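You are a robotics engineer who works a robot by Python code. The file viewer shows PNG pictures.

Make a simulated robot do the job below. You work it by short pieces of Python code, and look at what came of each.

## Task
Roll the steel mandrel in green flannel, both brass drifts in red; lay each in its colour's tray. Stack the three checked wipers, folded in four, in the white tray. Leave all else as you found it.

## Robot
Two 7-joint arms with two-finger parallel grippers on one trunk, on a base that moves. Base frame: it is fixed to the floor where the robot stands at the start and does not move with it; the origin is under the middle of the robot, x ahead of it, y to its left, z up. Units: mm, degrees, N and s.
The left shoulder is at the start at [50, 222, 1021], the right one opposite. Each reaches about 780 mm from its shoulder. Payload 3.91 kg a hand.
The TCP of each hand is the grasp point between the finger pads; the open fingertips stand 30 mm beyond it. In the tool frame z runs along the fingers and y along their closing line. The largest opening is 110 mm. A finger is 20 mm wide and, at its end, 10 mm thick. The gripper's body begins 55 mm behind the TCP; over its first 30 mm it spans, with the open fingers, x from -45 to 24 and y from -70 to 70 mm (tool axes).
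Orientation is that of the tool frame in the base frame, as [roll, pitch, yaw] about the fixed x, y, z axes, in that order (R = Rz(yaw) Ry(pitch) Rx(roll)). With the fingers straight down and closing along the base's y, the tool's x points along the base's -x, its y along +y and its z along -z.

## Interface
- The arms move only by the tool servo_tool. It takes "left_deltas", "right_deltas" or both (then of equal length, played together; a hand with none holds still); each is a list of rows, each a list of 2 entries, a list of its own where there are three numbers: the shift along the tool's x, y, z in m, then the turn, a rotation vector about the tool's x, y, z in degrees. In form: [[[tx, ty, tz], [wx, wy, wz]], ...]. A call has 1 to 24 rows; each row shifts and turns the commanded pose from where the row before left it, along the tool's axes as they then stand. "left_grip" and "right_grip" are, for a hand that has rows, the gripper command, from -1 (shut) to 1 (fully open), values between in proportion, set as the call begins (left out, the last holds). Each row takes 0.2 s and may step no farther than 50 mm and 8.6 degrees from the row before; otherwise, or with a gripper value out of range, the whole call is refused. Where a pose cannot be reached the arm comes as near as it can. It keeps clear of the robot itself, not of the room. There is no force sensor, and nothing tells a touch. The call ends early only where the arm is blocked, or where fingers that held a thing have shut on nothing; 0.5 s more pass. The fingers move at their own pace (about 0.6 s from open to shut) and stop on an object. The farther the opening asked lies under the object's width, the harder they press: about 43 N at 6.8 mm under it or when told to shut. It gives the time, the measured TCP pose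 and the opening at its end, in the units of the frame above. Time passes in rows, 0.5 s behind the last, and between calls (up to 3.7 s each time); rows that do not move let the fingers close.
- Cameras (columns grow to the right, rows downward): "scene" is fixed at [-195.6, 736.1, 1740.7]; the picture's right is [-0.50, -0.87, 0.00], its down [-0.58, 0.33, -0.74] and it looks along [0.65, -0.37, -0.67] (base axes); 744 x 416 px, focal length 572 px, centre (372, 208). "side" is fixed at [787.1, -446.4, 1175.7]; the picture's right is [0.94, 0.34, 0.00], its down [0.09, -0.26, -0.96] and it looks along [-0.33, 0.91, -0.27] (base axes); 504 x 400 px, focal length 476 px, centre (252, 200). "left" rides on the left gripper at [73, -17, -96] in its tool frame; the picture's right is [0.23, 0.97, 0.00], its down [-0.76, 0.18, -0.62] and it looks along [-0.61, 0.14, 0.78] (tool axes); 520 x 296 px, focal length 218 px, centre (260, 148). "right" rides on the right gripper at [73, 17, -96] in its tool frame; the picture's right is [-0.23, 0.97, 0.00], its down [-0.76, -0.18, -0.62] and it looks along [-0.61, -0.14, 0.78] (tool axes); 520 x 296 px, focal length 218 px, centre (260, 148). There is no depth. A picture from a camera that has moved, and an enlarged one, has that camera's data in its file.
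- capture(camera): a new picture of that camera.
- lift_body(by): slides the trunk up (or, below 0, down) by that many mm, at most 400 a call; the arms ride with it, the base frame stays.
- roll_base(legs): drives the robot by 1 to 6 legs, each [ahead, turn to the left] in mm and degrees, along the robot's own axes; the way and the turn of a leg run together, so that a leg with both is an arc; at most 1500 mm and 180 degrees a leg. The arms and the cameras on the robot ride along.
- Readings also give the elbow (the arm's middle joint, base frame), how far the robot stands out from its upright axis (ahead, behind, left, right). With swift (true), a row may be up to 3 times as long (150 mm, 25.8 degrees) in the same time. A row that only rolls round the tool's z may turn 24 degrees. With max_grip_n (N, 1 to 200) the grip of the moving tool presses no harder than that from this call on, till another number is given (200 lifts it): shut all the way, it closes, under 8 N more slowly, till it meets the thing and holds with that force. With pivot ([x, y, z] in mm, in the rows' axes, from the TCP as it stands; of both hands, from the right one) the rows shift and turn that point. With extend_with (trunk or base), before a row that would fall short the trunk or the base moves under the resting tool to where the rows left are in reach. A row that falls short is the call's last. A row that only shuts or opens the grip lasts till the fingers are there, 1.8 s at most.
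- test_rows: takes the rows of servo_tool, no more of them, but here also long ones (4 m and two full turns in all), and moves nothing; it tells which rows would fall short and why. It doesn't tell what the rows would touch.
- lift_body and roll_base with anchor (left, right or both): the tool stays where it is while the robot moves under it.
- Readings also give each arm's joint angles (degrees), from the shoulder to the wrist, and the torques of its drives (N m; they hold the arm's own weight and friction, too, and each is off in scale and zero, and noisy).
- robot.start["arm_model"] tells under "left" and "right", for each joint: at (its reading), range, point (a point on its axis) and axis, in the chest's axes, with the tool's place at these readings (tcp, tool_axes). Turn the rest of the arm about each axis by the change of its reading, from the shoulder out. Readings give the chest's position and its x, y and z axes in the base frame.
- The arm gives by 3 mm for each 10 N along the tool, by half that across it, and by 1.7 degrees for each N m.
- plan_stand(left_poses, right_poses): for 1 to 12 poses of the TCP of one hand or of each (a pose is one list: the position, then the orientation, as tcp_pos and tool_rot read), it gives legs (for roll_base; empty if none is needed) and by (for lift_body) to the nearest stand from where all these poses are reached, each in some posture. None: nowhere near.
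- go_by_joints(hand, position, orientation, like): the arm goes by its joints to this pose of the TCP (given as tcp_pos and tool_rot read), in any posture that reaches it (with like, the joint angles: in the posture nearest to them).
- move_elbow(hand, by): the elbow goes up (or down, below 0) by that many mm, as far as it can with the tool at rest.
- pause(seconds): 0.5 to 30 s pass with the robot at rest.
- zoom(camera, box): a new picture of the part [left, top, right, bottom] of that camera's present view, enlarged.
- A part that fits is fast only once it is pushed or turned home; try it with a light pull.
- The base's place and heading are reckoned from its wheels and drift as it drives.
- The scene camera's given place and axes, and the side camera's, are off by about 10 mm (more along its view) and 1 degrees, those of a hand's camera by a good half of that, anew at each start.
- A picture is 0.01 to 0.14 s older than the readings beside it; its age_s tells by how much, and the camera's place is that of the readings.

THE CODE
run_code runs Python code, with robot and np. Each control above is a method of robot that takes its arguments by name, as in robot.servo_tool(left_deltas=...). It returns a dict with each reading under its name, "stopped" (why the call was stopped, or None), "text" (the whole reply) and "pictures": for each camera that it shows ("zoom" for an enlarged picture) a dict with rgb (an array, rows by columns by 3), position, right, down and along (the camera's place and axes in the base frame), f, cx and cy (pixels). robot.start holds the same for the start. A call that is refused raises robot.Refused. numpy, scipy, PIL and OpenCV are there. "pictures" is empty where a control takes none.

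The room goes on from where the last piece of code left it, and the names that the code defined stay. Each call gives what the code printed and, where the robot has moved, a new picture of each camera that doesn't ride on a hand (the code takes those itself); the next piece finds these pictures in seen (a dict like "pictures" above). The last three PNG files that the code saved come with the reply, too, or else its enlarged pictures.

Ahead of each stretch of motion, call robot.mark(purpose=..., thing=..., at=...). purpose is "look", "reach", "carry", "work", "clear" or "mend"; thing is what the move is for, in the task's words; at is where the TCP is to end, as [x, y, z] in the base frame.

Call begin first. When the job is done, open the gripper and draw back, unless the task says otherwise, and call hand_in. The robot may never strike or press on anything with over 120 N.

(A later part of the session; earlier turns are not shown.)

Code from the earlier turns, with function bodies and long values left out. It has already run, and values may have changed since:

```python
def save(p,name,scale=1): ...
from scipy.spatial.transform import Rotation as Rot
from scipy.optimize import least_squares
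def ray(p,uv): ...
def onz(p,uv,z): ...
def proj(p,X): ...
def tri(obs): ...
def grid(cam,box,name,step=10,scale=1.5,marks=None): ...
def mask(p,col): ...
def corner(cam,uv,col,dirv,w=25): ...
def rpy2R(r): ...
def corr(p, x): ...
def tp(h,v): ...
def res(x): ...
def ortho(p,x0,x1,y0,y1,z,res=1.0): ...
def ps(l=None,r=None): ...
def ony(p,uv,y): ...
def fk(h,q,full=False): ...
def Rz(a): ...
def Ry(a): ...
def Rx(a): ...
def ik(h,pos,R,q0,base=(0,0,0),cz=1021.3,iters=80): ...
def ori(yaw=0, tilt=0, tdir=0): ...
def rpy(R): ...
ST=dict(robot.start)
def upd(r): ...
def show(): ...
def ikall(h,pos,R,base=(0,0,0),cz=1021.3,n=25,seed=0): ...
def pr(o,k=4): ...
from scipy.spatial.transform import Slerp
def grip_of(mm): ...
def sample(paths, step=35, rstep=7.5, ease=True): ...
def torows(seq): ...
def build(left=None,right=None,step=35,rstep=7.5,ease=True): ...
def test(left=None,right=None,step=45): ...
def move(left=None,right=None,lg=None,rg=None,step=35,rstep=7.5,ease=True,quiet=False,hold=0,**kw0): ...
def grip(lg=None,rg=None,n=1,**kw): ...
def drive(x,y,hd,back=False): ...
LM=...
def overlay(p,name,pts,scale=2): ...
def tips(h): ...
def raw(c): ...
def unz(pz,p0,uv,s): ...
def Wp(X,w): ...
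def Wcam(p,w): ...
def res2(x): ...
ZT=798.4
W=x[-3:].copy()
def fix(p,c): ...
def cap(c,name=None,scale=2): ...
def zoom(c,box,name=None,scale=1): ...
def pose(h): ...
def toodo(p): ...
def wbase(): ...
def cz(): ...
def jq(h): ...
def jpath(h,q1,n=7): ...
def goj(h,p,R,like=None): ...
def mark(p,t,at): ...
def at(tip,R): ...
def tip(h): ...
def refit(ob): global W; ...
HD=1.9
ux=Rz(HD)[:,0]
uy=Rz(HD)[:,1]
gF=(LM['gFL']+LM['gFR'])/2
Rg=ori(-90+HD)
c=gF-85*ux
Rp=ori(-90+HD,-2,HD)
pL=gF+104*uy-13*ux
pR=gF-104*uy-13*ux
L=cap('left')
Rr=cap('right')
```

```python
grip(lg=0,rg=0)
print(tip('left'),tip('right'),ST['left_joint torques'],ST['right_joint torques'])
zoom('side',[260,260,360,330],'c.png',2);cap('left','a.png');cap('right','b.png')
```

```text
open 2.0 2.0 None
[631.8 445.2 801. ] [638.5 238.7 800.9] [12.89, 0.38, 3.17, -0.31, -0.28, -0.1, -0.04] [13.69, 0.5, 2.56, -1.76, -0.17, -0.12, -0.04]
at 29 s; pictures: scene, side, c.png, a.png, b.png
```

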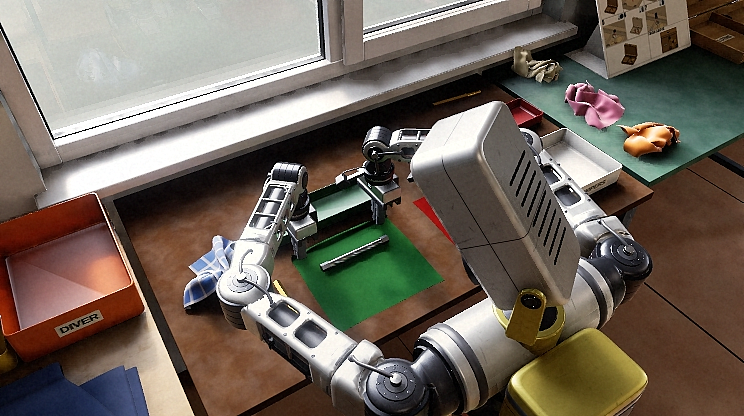

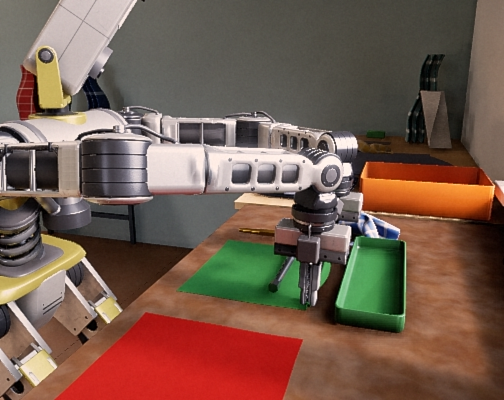

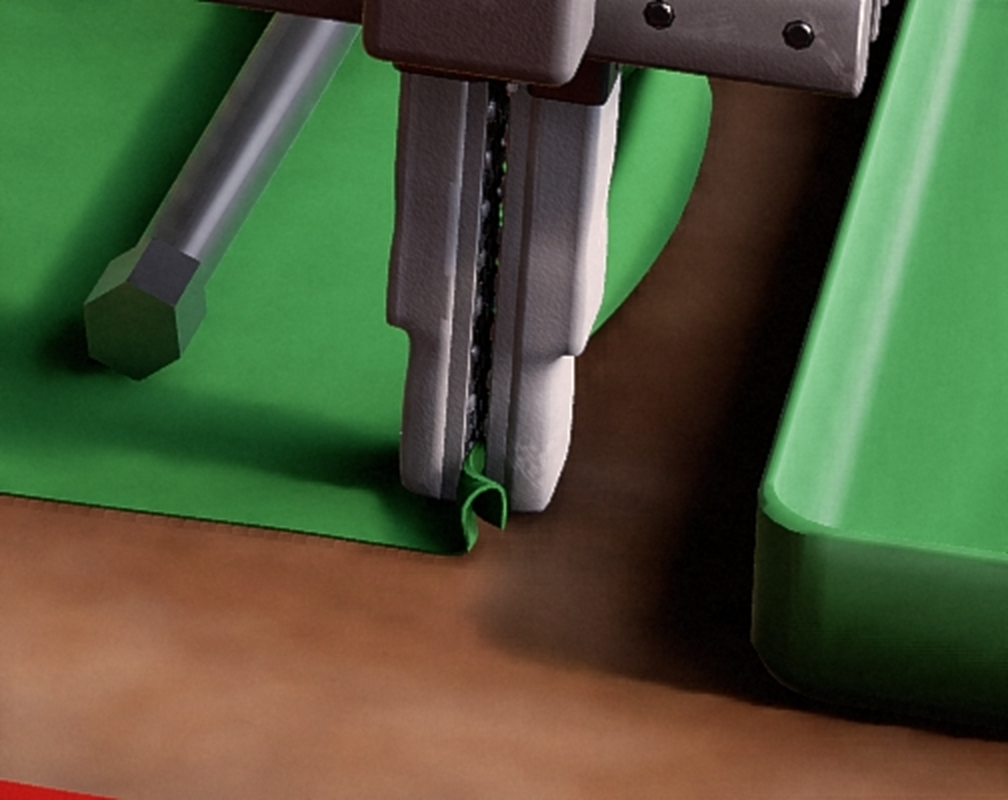

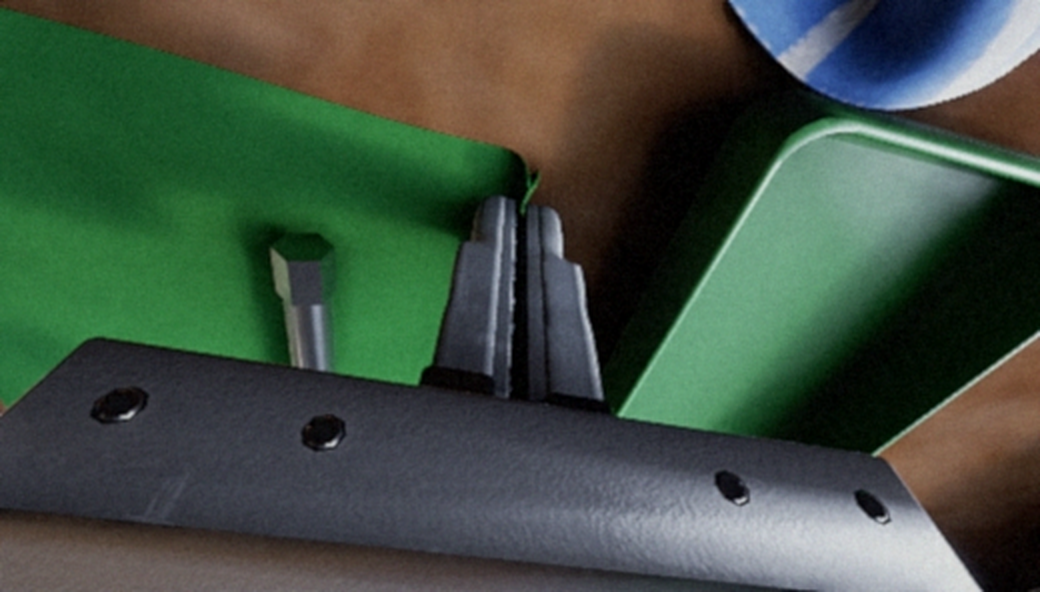

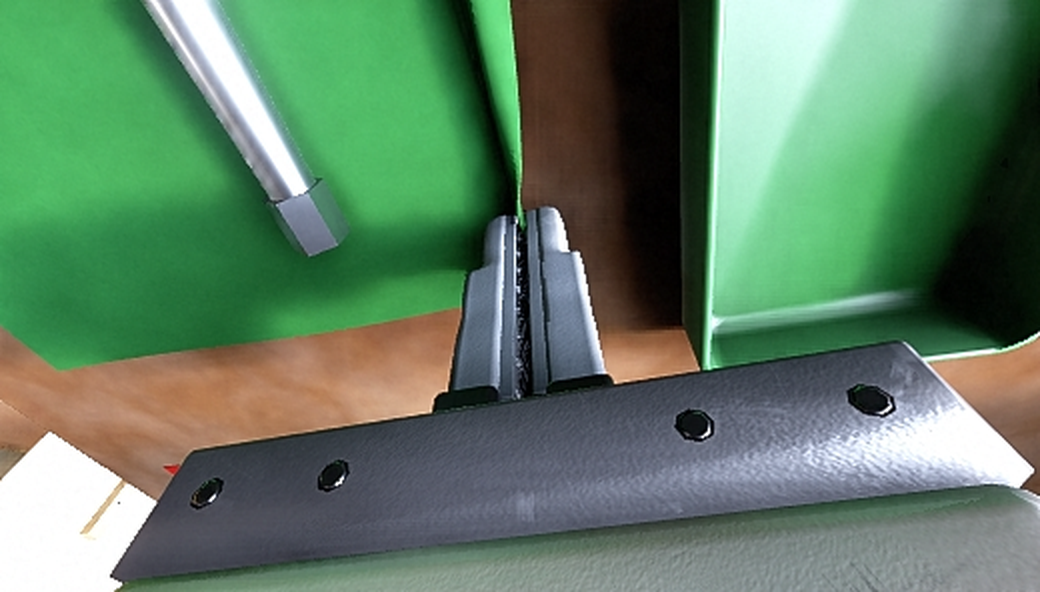

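```python
ZT=799.3
p=zoom('side',[260,260,360,330]);L=cap('left')
mR=onz(p,(131/2,332/2),ZT+10);mL=onz(L,(302/2,247/2),ZT+10);print(mR,mL)
m=(mR+mL)/2;m[2]=ZT
tl,tr=tip('left'),tip('right');ell=((tl+tr)/2-m)@ux;print('ell',ell,(tl-m)@uy,(tr-m)@uy)
def arc(ell,r=10.5,ths=(25,55,90,125,160,185)):
    out=[]
    for th in ths:
        a=np.radians(th);fl=ell-r*a
        out.append((r*np.sin(a)+fl*np.cos(a),r-r*np.cos(a)+fl*np.sin(a)))
    return out
A=arc(ell-1);print(np.array(A))
tl_=[0,5,13,25,38,45]
wl=[at(m+a*ux+((tl-m)@uy)*uy+[0,0,max(b,0)+1],ori(-90+HD,t,HD)) for (a,b),t in zip(A,tl_)]
wr=[at(m+a*ux+((tr-m)@uy)*uy+[0,0,max(b,0)+1],ori(-90+HD,t,HD)) for (a,b),t in zip(A,tl_)]
test(wl,wr)
```

```text
[575.2 254.1 809.3] [568.9 425.9 809.3]
ell 63.11540235180105 103.12925571121153 -103.43636715906958
[[ 56.6  25.3]
 [ 38.4  47.1]
 [ 10.5  56.1]
 [-13.9  48.6]
 [-27.2  31.6]
 [-29.   18.5]]
every row is in reach
at 29 s; pictures: scene, side, 151_zoom.png
```

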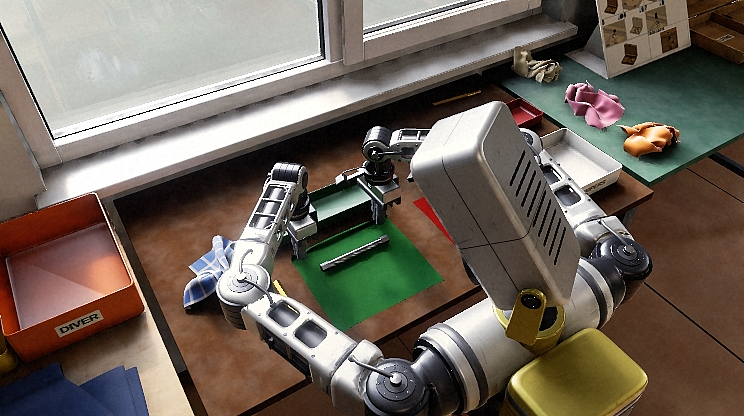

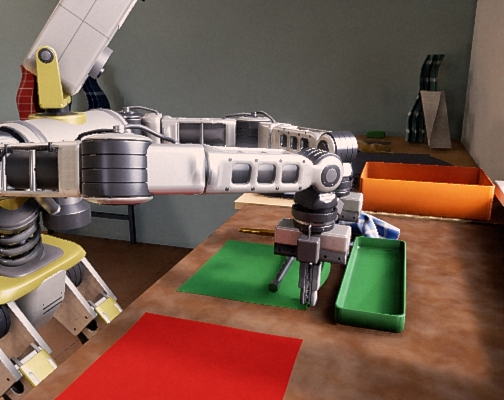

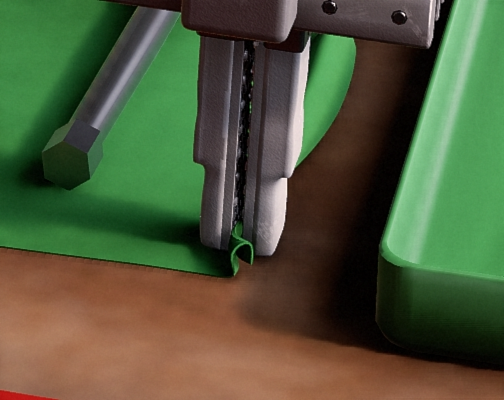

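```python
up=lambda w,d:[(p+[0,0,d],R) for p,R in w]
mark('work','green flannel',wl[-1][0])
move(up(wl,2),up(wr,2),step=18,rstep=6)
print(tip('left'),tip('right'))
zoom('side',[200,220,340,330],'c.png',2);cap('left','a.png');cap('right','b.png')
```

```text
left at [518.8 442.1 838.8] err [ 0.4  0.7 -3.2] rot err 0.4 open 1.8 q [ 86.  45. -97. 134.  36. -86.   3.]
right at [526.5 235.1 839.8] err [ 1.2  0.2 -2.2] rot err 0.4 open 1.8 q [ 108.   25. -117.  128. -134.   78.   24.]
[539.9 442.9 817.5] [547.7 235.7 818.5]
at 32 s; pictures: scene, side, c.png, a.png, b.png
```

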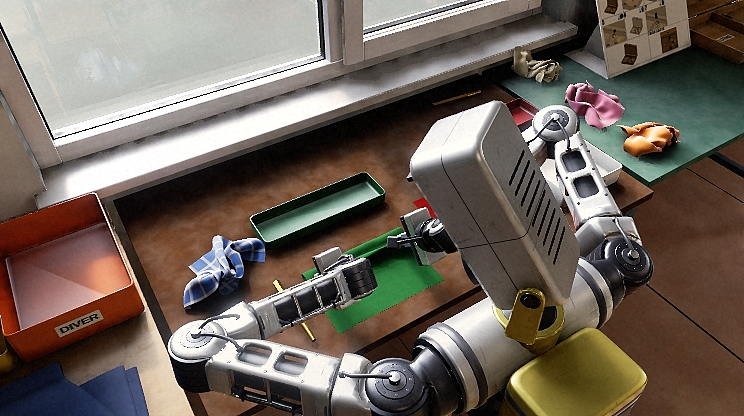

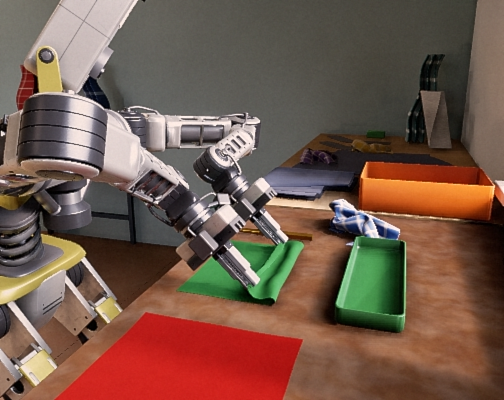

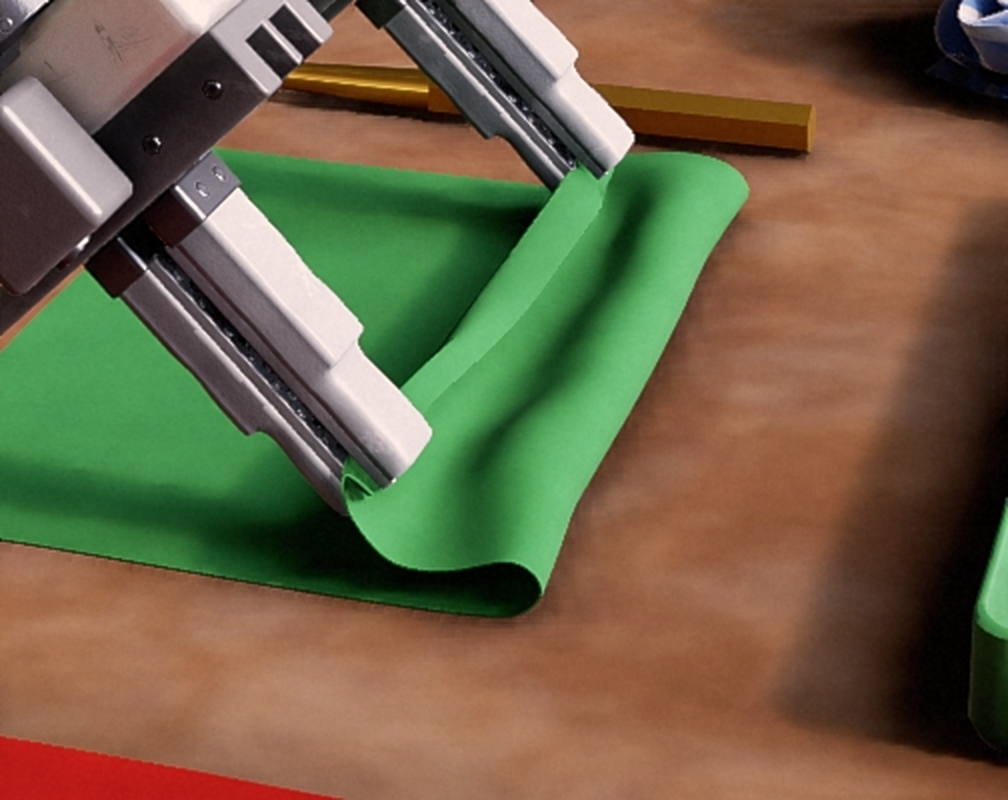

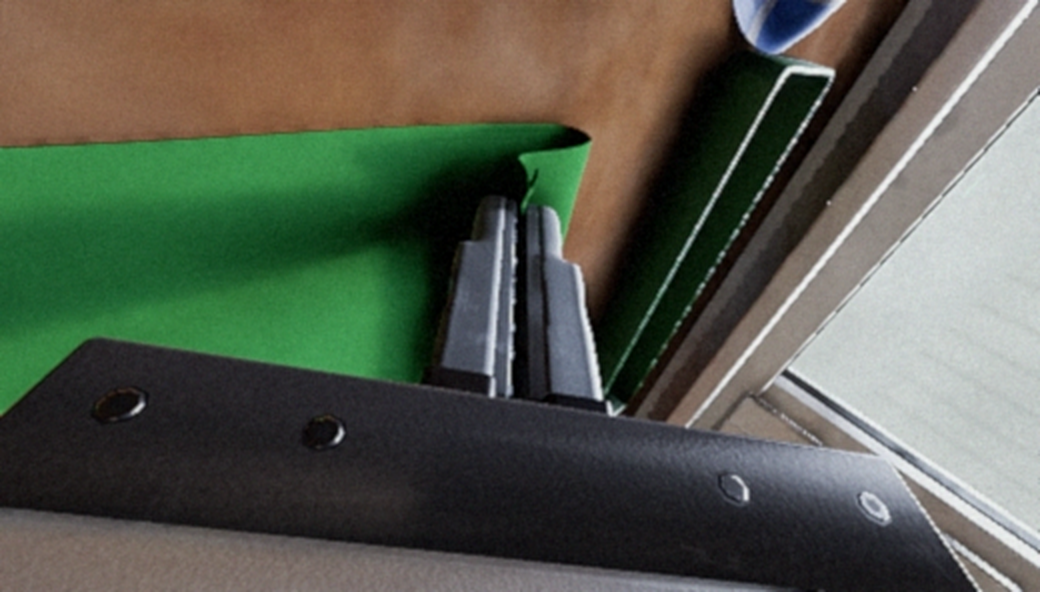

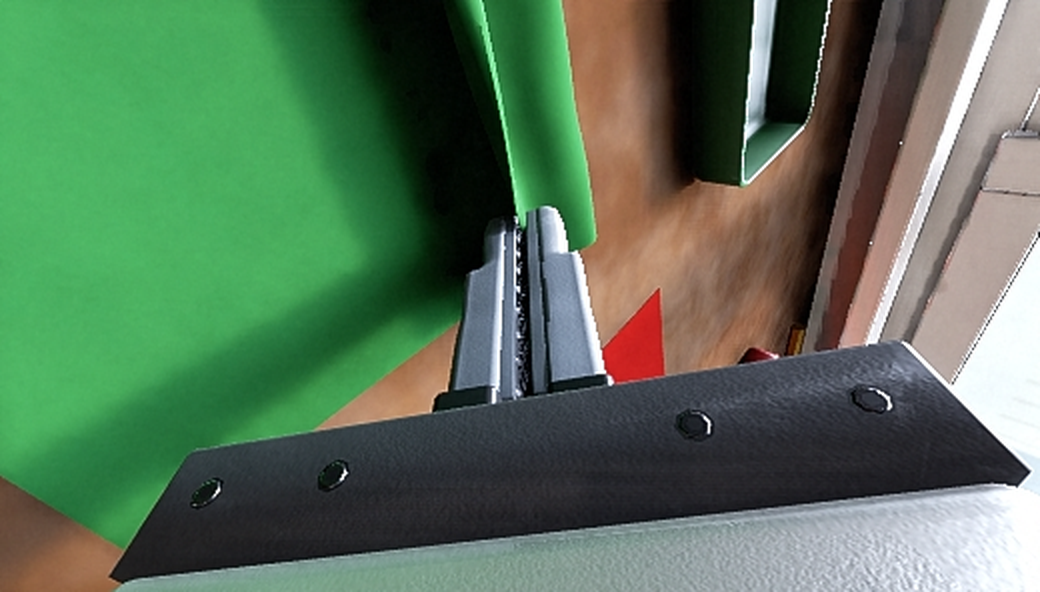

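```python
def stroke(cen,r,s0,s1,al,press=1.5,n=3,hd=None):
    # roll toward the robot under the fingers' lower side; cen: roll centre at start
    hd=HD if hd is None else hd
    R=ori(hd,90-al,hd);ex=Rz(hd)[:,0];out=[]
    for s in np.linspace(s0,s1,n):
        cc=np.array(cen,float)-(s0-s)*ex
        con=cc+(r-press)*R[:,0]
        out.append((con+10*R[:,0]+(s-30)*R[:,2],R))
    return out
b=wbase()
for bx in (0,-100):
  for dz in (0,100):
    q=jq('left');print('base dx',bx,'dz',dz)
    for X in (572,520,470,440):
        for p,R in stroke((X,340,812),12,50,3,22,n=2):
            qq=q
            for t in np.linspace(0,1,6)[1:]:
                p0,R0_=fk('left',q);p0=Rz(b[2])@p0+[b[0]+bx,b[1],cz()+dz];R0_=Rz(b[2])@R0_
                Ri=Slerp([0,1],Rot.from_matrix([R0_,R]))(t).as_matrix()
                qq,e,el=ik('left',p0*(1-t)+p*t,Ri,qq,(b[0]+bx,b[1],b[2]),cz()+dz)
            q=qq;print('  ',p,q.round(0),e,el.round(0))
```

```text
base dx 0 dz 0
   [582.9 340.4 785.5] [ 53.  22. -84. 111. -13. -87.  85.] 0.1 [359. 619. 852.]
   [492.3 337.4 803.1] [  48.   22.  -88.  127.  -20. -104.   83.] 0.0 [342. 616. 830.]
   [530.9 340.4 785.5] [ 50.  23. -87. 120. -17. -95.  86.] 0.2 [347. 623. 840.]
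   [440.3 337.4 803.1] [  42.   20.  -91.  133.  -28. -111.   80.] 0.0 [324. 606. 807.]
   [480.9 340.4 785.5] [  47.   23.  -92.  127.  -22. -104.   87.] 0.2 [339. 620. 829.]
   [390.3 337.4 803.1] [  31.   18.  -93.  138.  -42. -115.   73.] 0.2 [281. 593. 772.]
   [450.9 340.4 785.5] [  47.   22.  -96.  130.  -25. -109.   87.] 0.0 [336. 615. 823.]
   [360.3 337.4 803.1] [  23.   16.  -95.  139.  -52. -115.   68.] 0.1 [246. 586. 752.]
base dx 0 dz 100
   [582.9 340.4 785.5] [ 43.  20. -87.  96. -25. -76.  93.] 0.0 [327. 607. 911.]
   [492.3 337.4 803.1] [ 36.  23. -91. 113. -32. -90.  91.] 0.0 [298. 619. 892.]
   [530.9 340.4 785.5] [ 39.  22. -90. 105. -29. -84.  93.] 0.1 [309. 617. 899.]
   [440.3 337.4 803.1] [ 31.  23. -94. 119. -39. -97.  90.] 0.0 [275. 620. 878.]
   [480.9 340.4 785.5] [ 35.  23. -93. 112. -34. -90.  93.] 0.2 [290. 621. 888.]
   [390.3 337.4 803.1] [  25.   23.  -98.  122.  -47. -102.   89.] 0.0 [250. 618. 864.]
   [450.9 340.4 785.5] [ 32.  24. -95. 115. -38. -94.  93.] 0.0 [279. 622. 881.]
   [360.3 337.4 803.1] [  22.   22. -101.  124.  -52. -105.   88.] 0.0 [233. 616. 856.]
base dx -100 dz 0
   [582.9 340.4 785.5] [ 57.  17. -78.  89.  -8. -71.  81.] 0.0 [278. 593. 866.]
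   [492.3 337.4 803.1] [ 53.  21. -80. 110. -11. -87.  81.] 0.0 [260. 614. 851.]
   [530.9 340.4 785.5] [ 54.  20. -80. 101. -11. -79.  83.] 0.1 [265. 609. 854.]
   [440.3 337.4 803.1] [ 49.  22. -83. 120. -16. -95.  82.] 0.0 [248. 617. 837.]
   [480.9 340.4 785.5] [ 51.  22. -82. 111. -14. -87.  83.] 0.1 [252. 618. 843.]
   [390.3 337.4 803.1] [  45.   22.  -86.  127.  -22. -103.   81.] 0.0 [234. 615. 821.]
   [450.9 340.4 785.5] [ 49.  23. -84. 116. -16. -92.  84.] 0.0 [246. 621. 837.]
   [360.3 337.4 803.1] [  43.   21.  -88.  131.  -26. -108.   80.] 0.0 [225. 610. 810.]
base dx -100 dz 100
   [582.9 340.4 785.5] [ 48.  13. -80.  74. -20. -60.  91.] 0.0 [254. 570. 925.]
   [492.3 337.4 803.1] [ 42.  19. -82.  97. -24. -76.  88.] 0.0 [226. 604. 908.]
   [530.9 340.4 785.5] [ 44.  17. -82.  87. -23. -68.  91.] 0.2 [236. 592. 913.]
   [440.3 337.4 803.1] [ 37.  22. -85. 106. -29. -83.  88.] 0.0 [206. 614. 896.]
   [480.9 340.4 785.5] [ 40.  20. -84.  97. -27. -75.  91.] 0.2 [217. 606. 902.]
   [390.3 337.4 803.1] [ 33.  23. -88. 113. -34. -89.  88.] 0.0 [185. 619. 884.]
   [450.9 340.4 785.5] [ 38.  21. -85. 102. -29. -80.  91.] 0.3 [206. 613. 895.]
   [360.3 337.4 803.1] [ 30.  23. -90. 117. -38. -93.  88.] 0.0 [172. 620. 876.]
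at 32 s; pictures: none, as the robot has not moved
```

```python
def stroke(cen,r,s0,s1,al,press=1.5,n=3,hd=None):
    hd=HD if hd is None else hd
    R=ori(hd-180,90-al,hd);ex=Rz(hd)[:,0];out=[]
    for s in np.linspace(s0,s1,n):
        cc=np.array(cen,float)-(s0-s)*ex
        con=cc+(r-press)*R[:,0]
        out.append((con+10*R[:,0]+(s-30)*R[:,2],R))
    return out
def follow(h,wps,q=None,base=None,z=None,verbose=True):
    b=wbase() if base is None else base;z=cz() if z is None else z;q=jq(h) if q is None else q
    for p,R in wps:
        p0,R0_=fk(h,q);p0=Rz(b[2])@p0+[b[0],b[1],z];R0_=Rz(b[2])@R0_
        for t in np.linspace(0,1,7)[1:]:
            q,e,el=ik(h,p0*(1-t)+np.array(p)*t,Slerp([0,1],Rot.from_matrix([R0_,R]))(t).as_matrix(),q,b,z)
        if verbose: print('  ',np.array(p).round(0),q.round(0),e,el.round(0))
    return q
for dz in (100,200):
    print(dz);follow('left',sum([stroke((X,340,812),12,50,3,22,n=2) for X in (572,520,470,440)],[]),z=cz()+dz)
```

```text
100
   [598. 341. 824.] [  84.    9. -129.  100.    7.  -83.  -52.] 0.0 [ 427.  560. 1076.]
   [508. 338. 841.] [  83.    8. -130.  117.    6. -101.  -49.] 0.0 [ 426.  554. 1070.]
   [546. 341. 824.] [  82.    9. -130.  109.    5.  -93.  -50.] 0.1 [ 425.  560. 1068.]
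   [456. 338. 841.] [  79.    6. -131.  123.    5. -112.  -47.] 0.0 [ 424.  540. 1051.]
   [496. 341. 824.] [  80.    8. -131.  116.    3. -102.  -49.] 0.1 [ 423.  553. 1053.]
   [406. 338. 841.] [  91.  -17. -143.  128.   29. -115.  -18.] 0.2 [ 420.  429. 1107.]
   [466. 341. 824.] [  89.   -7. -143.  120.   18. -105.  -28.] 0.3 [ 430.  480. 1101.]
   [376. 338. 841.] [  91.  -23. -145.  130.   37. -115.   -9.] 13.4 [ 408.  399. 1108.]
200
   [598. 341. 824.] [  69.    5. -133.   81.   -2.  -77.  -47.] 0.1 [ 408.  536. 1101.]
   [508. 338. 841.] [  68.    6. -133.   99.   -5.  -95.  -47.] 0.0 [ 403.  545. 1094.]
   [546. 341. 824.] [  67.    6. -133.   91.   -5.  -87.  -46.] 0.1 [ 403.  542. 1093.]
   [456. 338. 841.] [  63.    6. -135.  105.   -8. -104.  -47.] 0.0 [ 393.  543. 1074.]
   [496. 341. 824.] [  64.    6. -135.   98.   -7.  -95.  -46.] 0.1 [ 396.  544. 1079.]
   [406. 338. 841.] [  58.    5. -135.  109.  -12. -113.  -48.] 0.0 [ 378.  539. 1049.]
   [466. 341. 824.] [  63.    6. -136.  101.   -8. -101.  -45.] 0.2 [ 392.  541. 1070.]
   [376. 338. 841.] [  49.    9. -131.  111.  -23. -115.  -57.] 0.2 [ 347.  558. 1015.]
at 32 s; pictures: none, as the robot has not moved
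```

```python
CMD={}
_pose=pose
def build(left=None,right=None,step=35,rstep=7.5,ease=True):
    paths={}
    for h,w in(('left',left),('right',right)):
        if w is None: continue
        cur=CMD.get(h) or pose(h);L=[cur]
        for x in w:
            if isinstance(x,tuple) and len(x)==2: L.append((np.array(x[0],float),x[1]))
            else: L.append((np.array(x,float),L[-1][1]))
        paths[h]=L
    return sample(paths,step,rstep,ease)
def move(left=None,right=None,lg=None,rg=None,step=35,rstep=7.5,ease=True,quiet=False,hold=0,press=False,**kw0):
    sq=build(left,right,step,rstep,ease);rows={h:torows(sq[h])+[[[0,0,0],[0,0,0]]]*hold for h in sq}
    N=len(next(iter(rows.values())));k=int(np.ceil(N/24));per=int(np.ceil(N/k))
    for i in range(0,N,per):
        kw=dict(kw0)
        for h in rows: kw[h+'_deltas']=rows[h][i:i+per]
        if i==0:
            if lg is not None: kw['left_grip']=grip_of(lg)
            if rg is not None: kw['right_grip']=grip_of(rg)
        r=upd(robot.servo_tool(**kw))
        if r['stopped']: print('STOPPED',r['stopped']);break
    for h in sq:
        p,R=pose(h)
        if press and not r['stopped']: CMD[h]=sq[h][-1]
        else: CMD.pop(h,None)
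        if not quiet: print(h,'tip',tip(h),'err',p-sq[h][-1][0],'rot err %.1f'%np.degrees(Rot.from_matrix(R.T@sq[h][-1][1]).magnitude()),'open',ST[h+'_opening'],'q',jq(h).round(0),'el',ST[h+'_elbow'])
    return r
R45=pose('left')[1];tl,tr=tip('left'),tip('right')
mark('clear','green flannel',tl-45*ux+[0,0,60])
move(left=[at(tl-10*ux+[0,0,3],R45),at(tl-28*ux+[0,0,10],R45),at(tl-40*ux+[0,0,45],R45)],right=[at(tr-10*ux+[0,0,3],R45),at(tr-28*ux+[0,0,10],R45),at(tr-40*ux+[0,0,45],R45)],lg=16,rg=16,step=12)
zoom('side',[200,220,340,330],'c.png',2);cap('left','a.png');cap('right','b.png')
```

```text
left tip [500.  441.7 861.8] err [ 0.1  0.1 -0.6] rot err 0.1 open 15.8 q [ 93.  46. -93. 143.  46. -93.   6.] el [348.0, 721.0, 1029.0]
right tip [507.  233.8 862.6] err [-0.7 -0.4 -0.9] rot err 0.3 open 15.8 q [ 114.   26. -111.  136. -125.   84.   25.] el [408.0, -37.0, 1125.0]
at 34 s; pictures: scene, side, c.png, a.png, b.png
```

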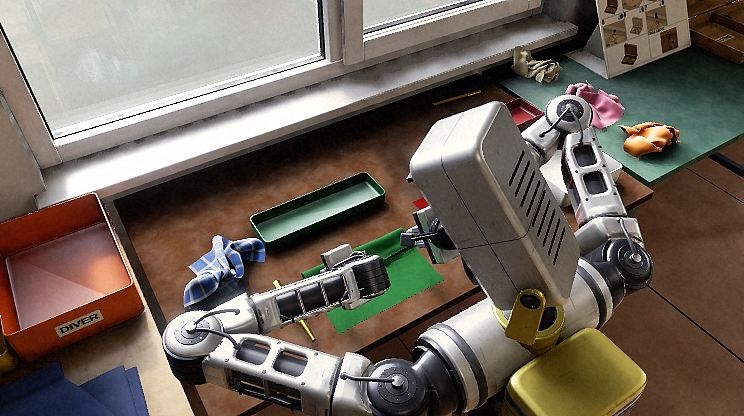

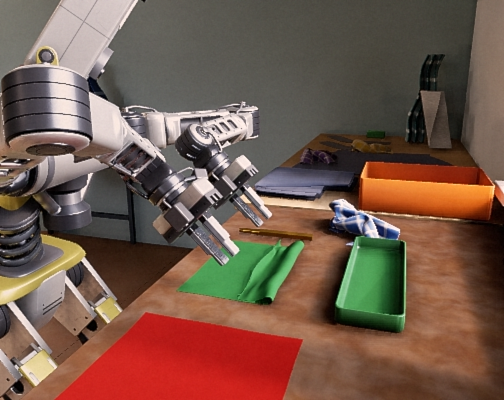

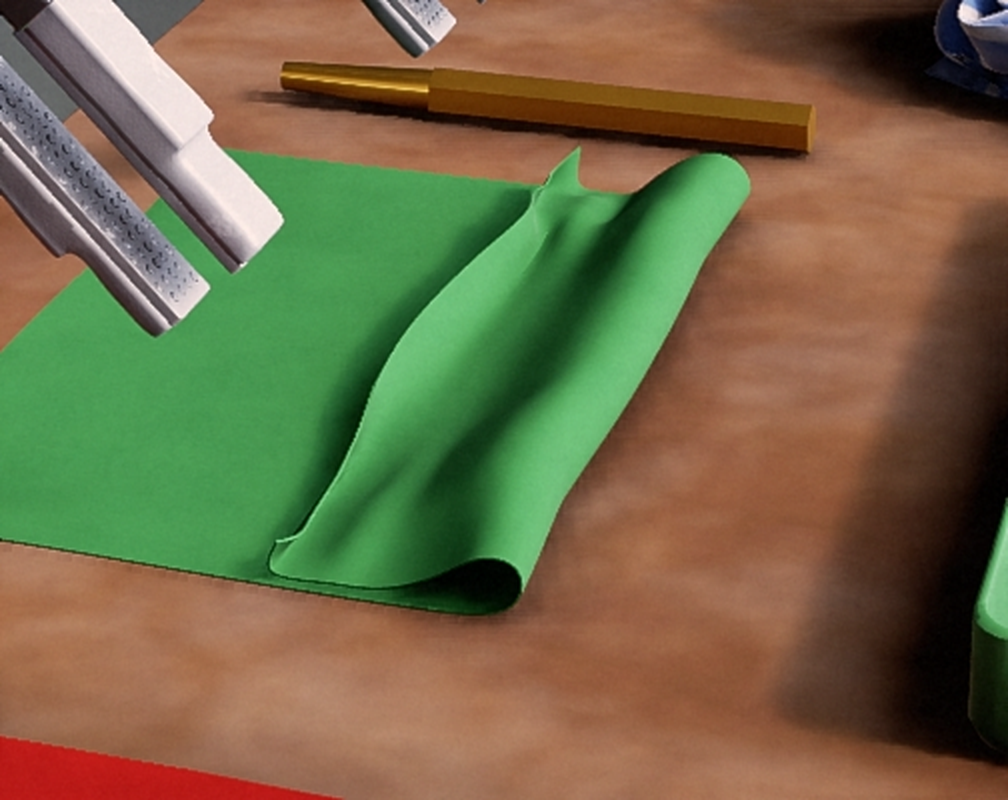

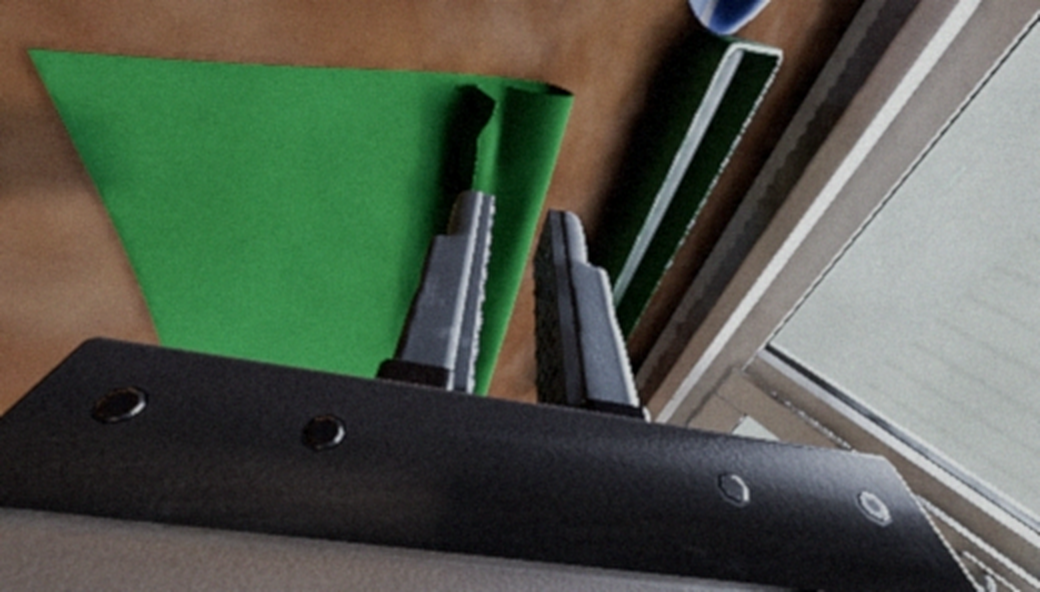

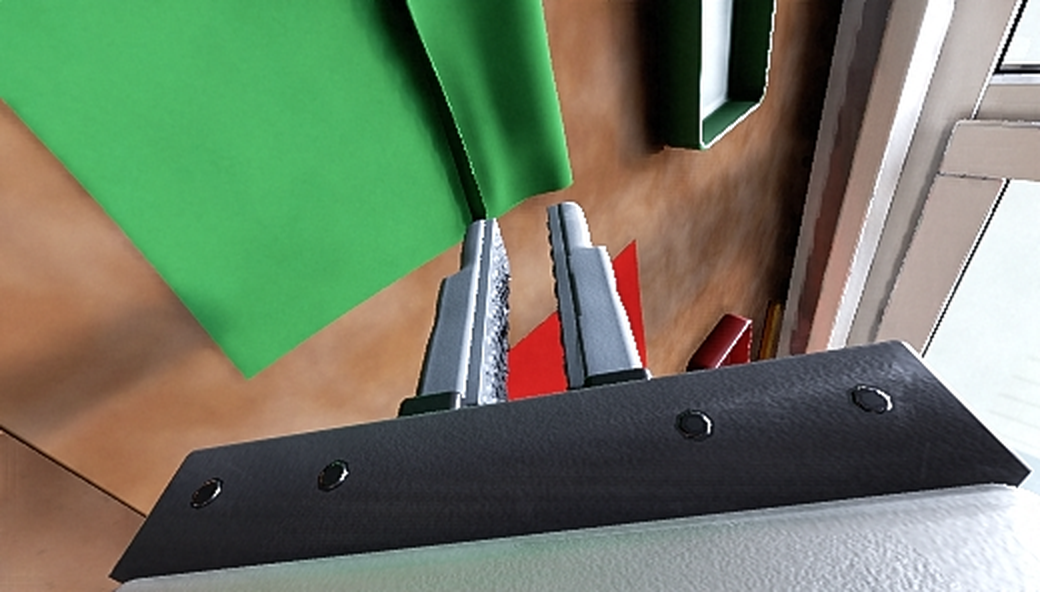

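```python
L=cap('left');Rr=cap('right');D=cap('side')
nL=onz(L,corner('left',(14.5,24.5),'g',(-1,-1),w=12),ZT+1);nR=onz(Rr,corner('right',(124,189),'g',(0,1),w=12),ZT+1)
print(nL,nR,onz(D,corner('side',(177,290),'g',(-1,.3),w=12),ZT+1))
p=zoom('side',[200,220,340,330])
for uv in [(523/2,585/2),(568/2,490/2),(690/2,265/2),(750/2,185/2)]: print(onz(p,uv,ZT+9))
for uv in [(285,92),(272,40)]: print(onz(Rr,uv,ZT+9))
print(onz(L,(286,48),ZT+9),onz(L,(262,140),ZT+9))
print('flap edge',onz(p,(275/2,573/2),ZT+3),onz(p,(375/2,390/2),ZT+8))
ortho(Rr,380,700,180,400,ZT+5,.4).save('a.png');ortho(L,380,700,280,520,ZT+5,.4).save('b.png')
```

```text
[407.5 469.1 800.3] [415.5 207.5 800.3] [415.6 206.6 800.3]
[587.3 213.6 808.3]
[583.3 262.  808.3]
[575.6 404.7 808.3]
[576.8 469.  808.3]
[588.5 207.6 808.3]
[581.1 261.9 808.3]
[581.6 466.5 808.3] [591.  354.8 808.3]
flap edge [528.8 211.1 802.3] [520.6 301.6 807.3]
at 34 s; pictures: a.png, b.png
```

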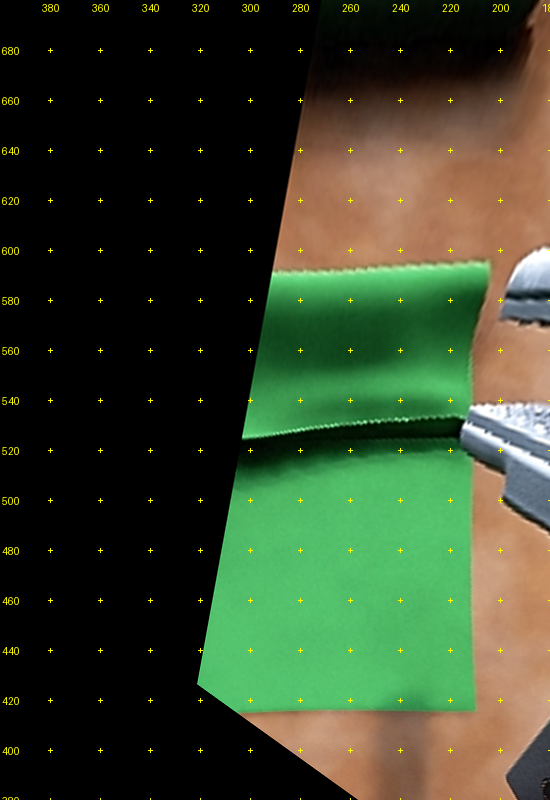

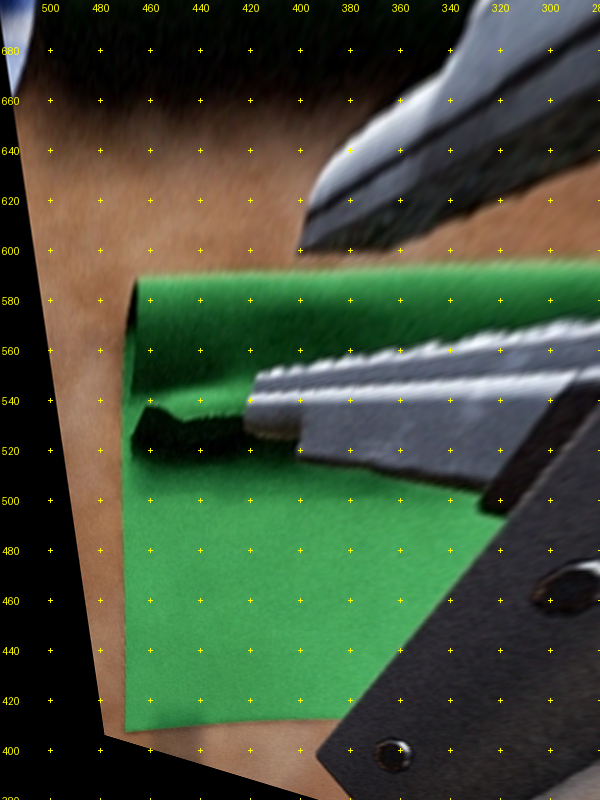

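```python
gN=(nL+nR)/2;gN[2]=ZT
Rp=ori(-90+HD,2,HD)
pL=gN+105*uy+11.5*ux;pR=gN-105*uy+11*ux
mark('reach','green flannel',pL+[0,0,30])
move(left=[at(pL+25*ux+[0,0,52],ori(-90+HD,15,HD)),at(pL+[0,0,20],Rp),at(pL+[0,0,7],Rp),at(pL+[0,0,-1],Rp)],
     right=[at(pR+25*ux+[0,0,52],ori(-90+HD,15,HD)),at(pR+[0,0,20],Rp),at(pR+[0,0,7],Rp),at(pR+[0,0,-1],Rp)],lg=30,rg=30,step=18,press=True)
zoom('side',[150,230,290,330],'c.png',2);cap('left','a.png');cap('right','b.png')
```

```text
left tip [419.  443.7 800.8] err [-0.6 -0.   2.5] rot err 0.5 open 29.9 q [ 87.  46. -87. 130.  87. -92.  -7.] el [348.0, 722.0, 1011.0]
right tip [425.8 234.4 800.6] err [-0.2  0.5  2.3] rot err 0.3 open 29.7 q [ 105.   30. -105.  123.  -85.   76.    2.] el [415.0, -51.0, 1084.0]
at 36 s; pictures: scene, side, c.png, a.png, b.png
```

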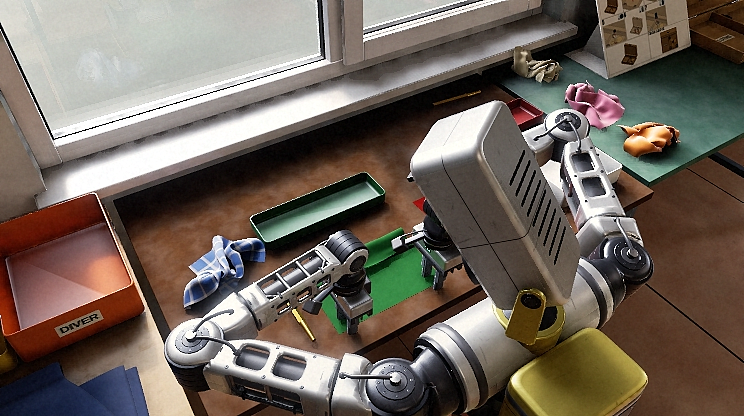

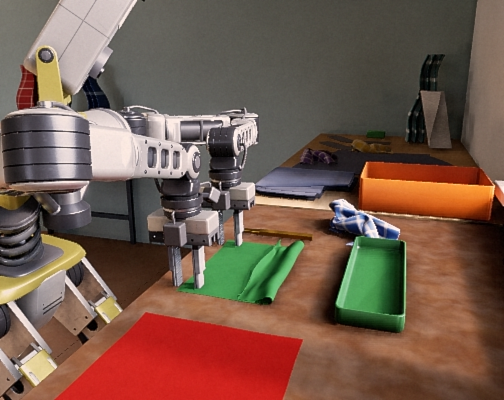

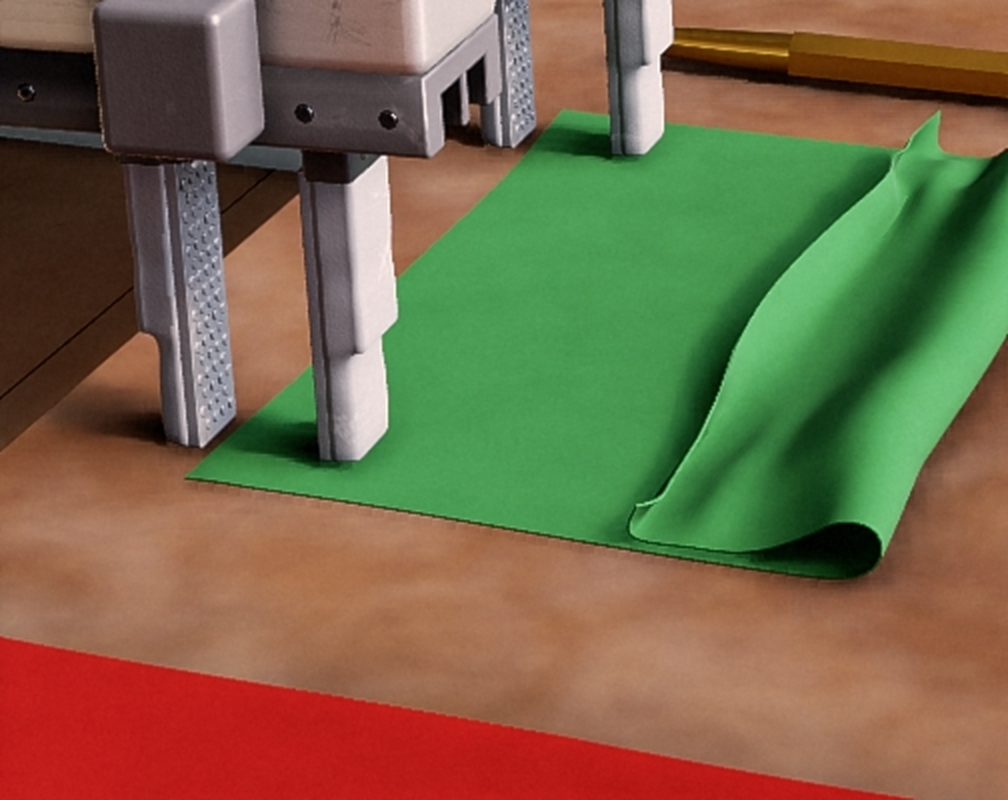

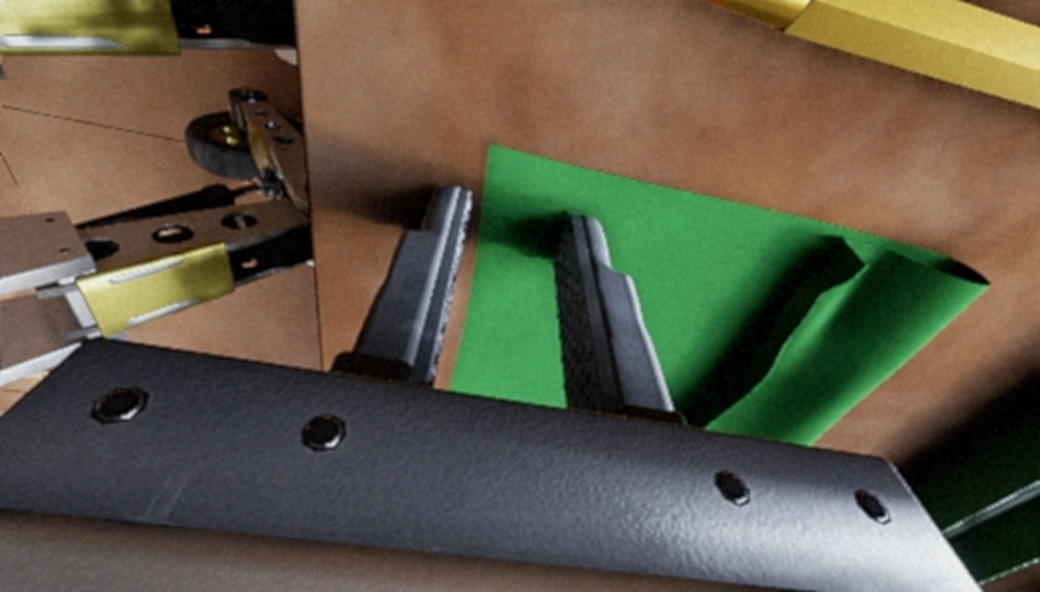

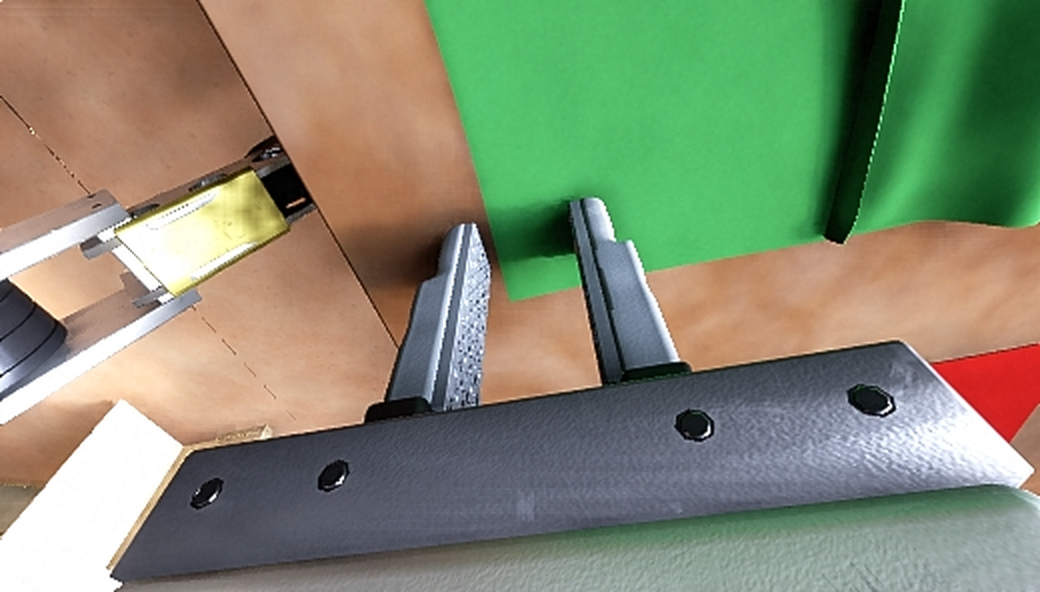

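```python
mark('work','green flannel',(650,445,855))
grip(lg=0,rg=0)
p=zoom('side',[150,230,290,330],'c.png',2);L=cap('left','a.png');Rr=cap('right','b.png')
```

```text
open 2.0 2.0 None
at 37 s; pictures: scene, side, c.png, a.png, b.png
```

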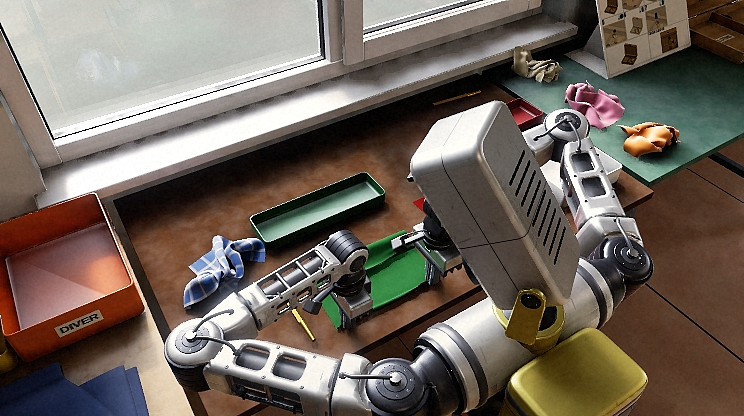

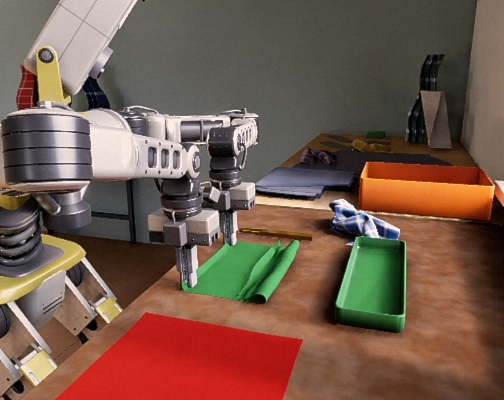

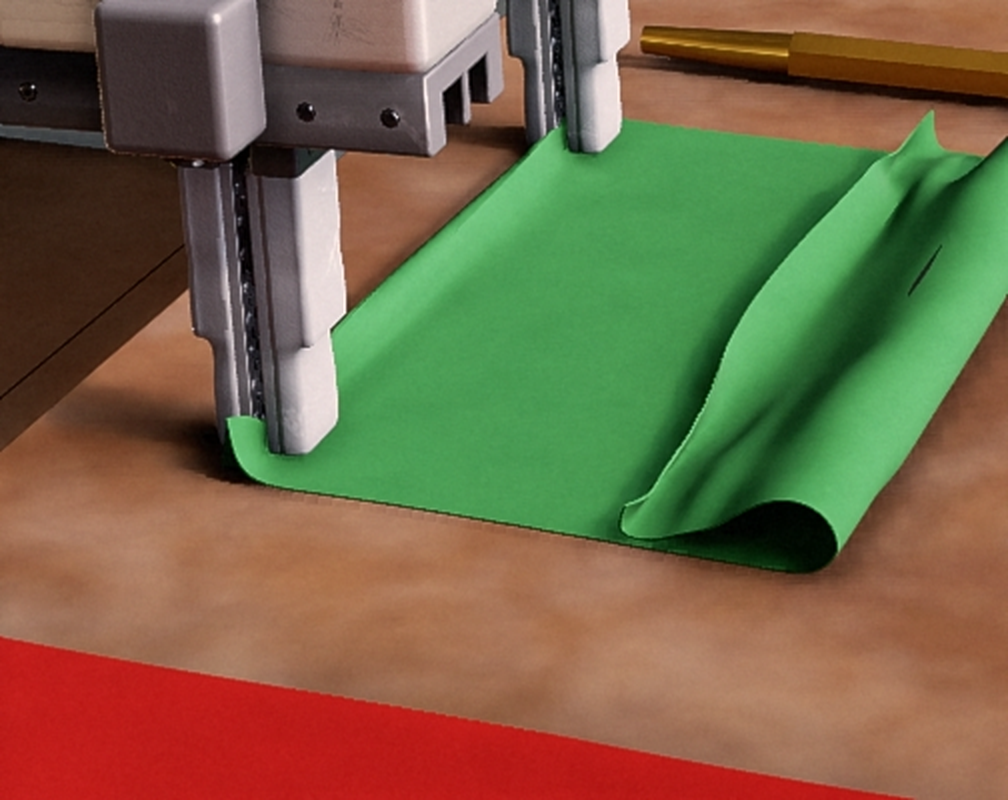

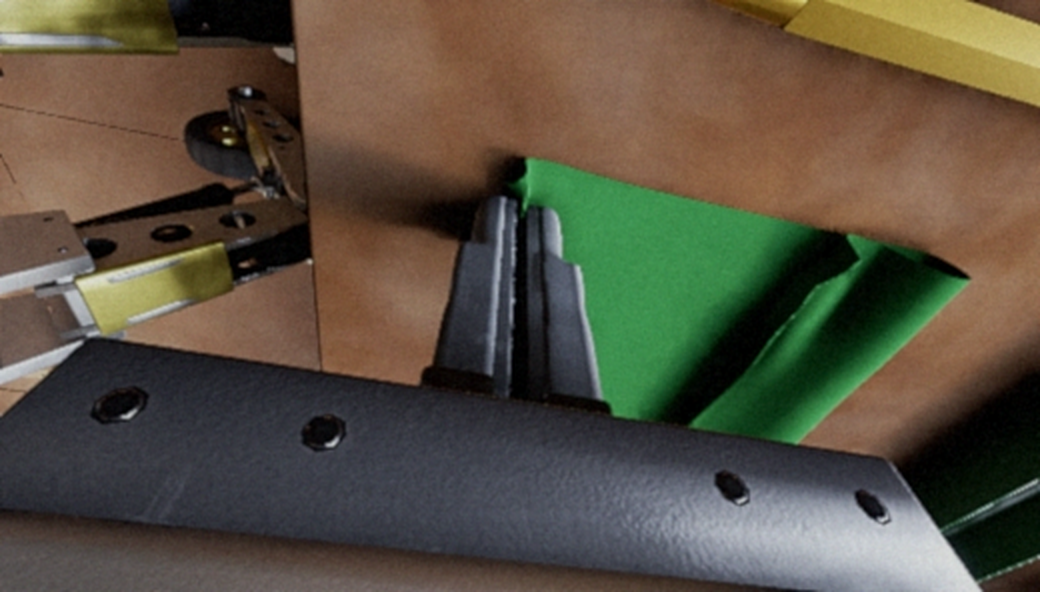

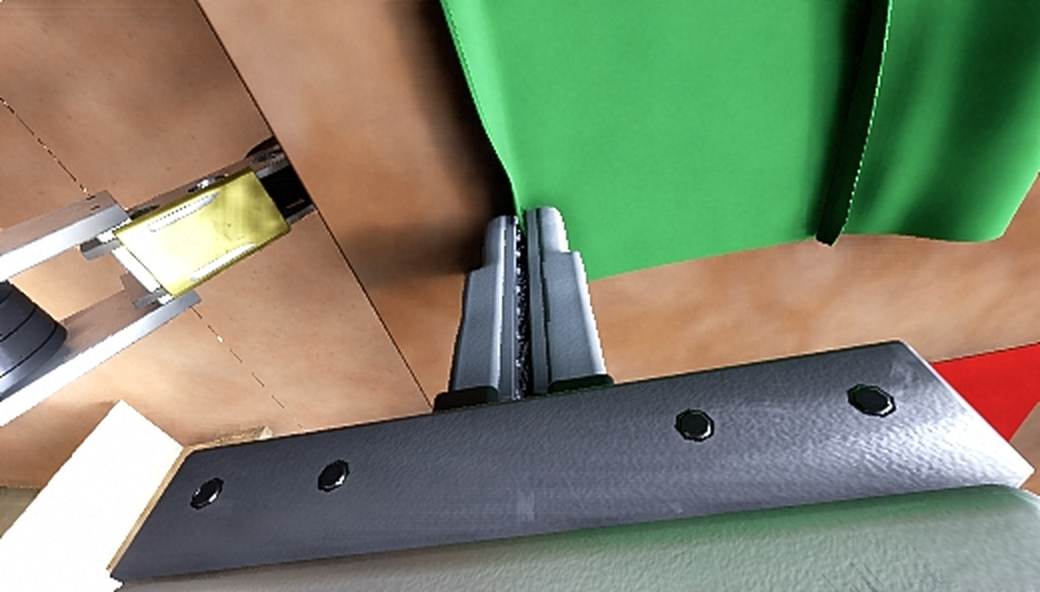

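```python
a1=onz(p,(838/2,545/2),ZT+9);a2=onz(L,(484,139),ZT+9);a3=onz(p,(880/2,490/2),ZT+9);print(a1,a2,a3,onz(p,(925/2,270/2),ZT+17))
m=np.array([561.5,339,ZT]);tl,tr=tip('left'),tip('right');ell=-((tl+tr)/2-m)@ux;print('ell',ell)
A=arc(ell+1,r=12,ths=(15,35,60,90,120,145,165,180));print(np.array(A))
tl_=[2,2,0,-3,-7,-10,-12,-13]
mk=lambda t0:[at(m-a*ux+((t0-m)@uy)*uy+[0,0,b],ori(-90+HD,t,HD)) for (a,b),t in zip(A,tl_)]
wl,wr=mk(tl),mk(tr)
follow('left',wl[-3:]);follow('right',wr[-3:]);test(wl,wr)
```

```text
[577.2 212.  808.3] [572.5 466.4 808.3] [578.1 240.6 808.3] [556.5 348.5 816.3]
ell 138.49758302161976
[[ 134.8   35.7]
 [ 115.1   78. ]
 [  73.9  115.9]
 [  12.   132.6]
 [ -46.8  117. ]
 [ -82.5   84.4]
 [ -98.3   50.8]
 [-101.8   24. ]]
   [646. 451. 913.] [  98.   14.  -89.   46.  100. -106.  -56.] 0.0 [ 423.  580. 1062.]
   [662. 451. 879.] [  95.    8.  -91.   33.   98. -105.  -64.] 0.0 [ 430.  547. 1045.]
   [666. 451. 853.] [  92.    5.  -91.   27.   97. -103.  -67.] 0.1 [ 432.  533. 1030.]
   [652. 242. 913.] [ 103.    2. -104.   37.  -66.  101.  -56.] 0.0 [ 440.   92. 1081.]
   [669. 243. 879.] [  96.  -10. -106.   11.  -68.  104.  -69.] 0.3 [ 435.  152. 1045.]
   [673. 243. 853.] [  93.  -11. -106.    8.  -69.  102.  -71.] 4.2 [ 434.  159. 1029.]
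right hand would fall short: row 9 (row 9: the arm is stretched; short by 12.0 mm and 1.0 degrees; no clear posture reaches the last pose from here; it does with the base 100.0 mm ahead and 0.0 to the left; it does with the tool turned by [1.0, -15.0, 0.0] degrees about the base axes; with extend_with the robot looks for a place from which the rows are in reach)
at 37 s; pictures: scene, side
```

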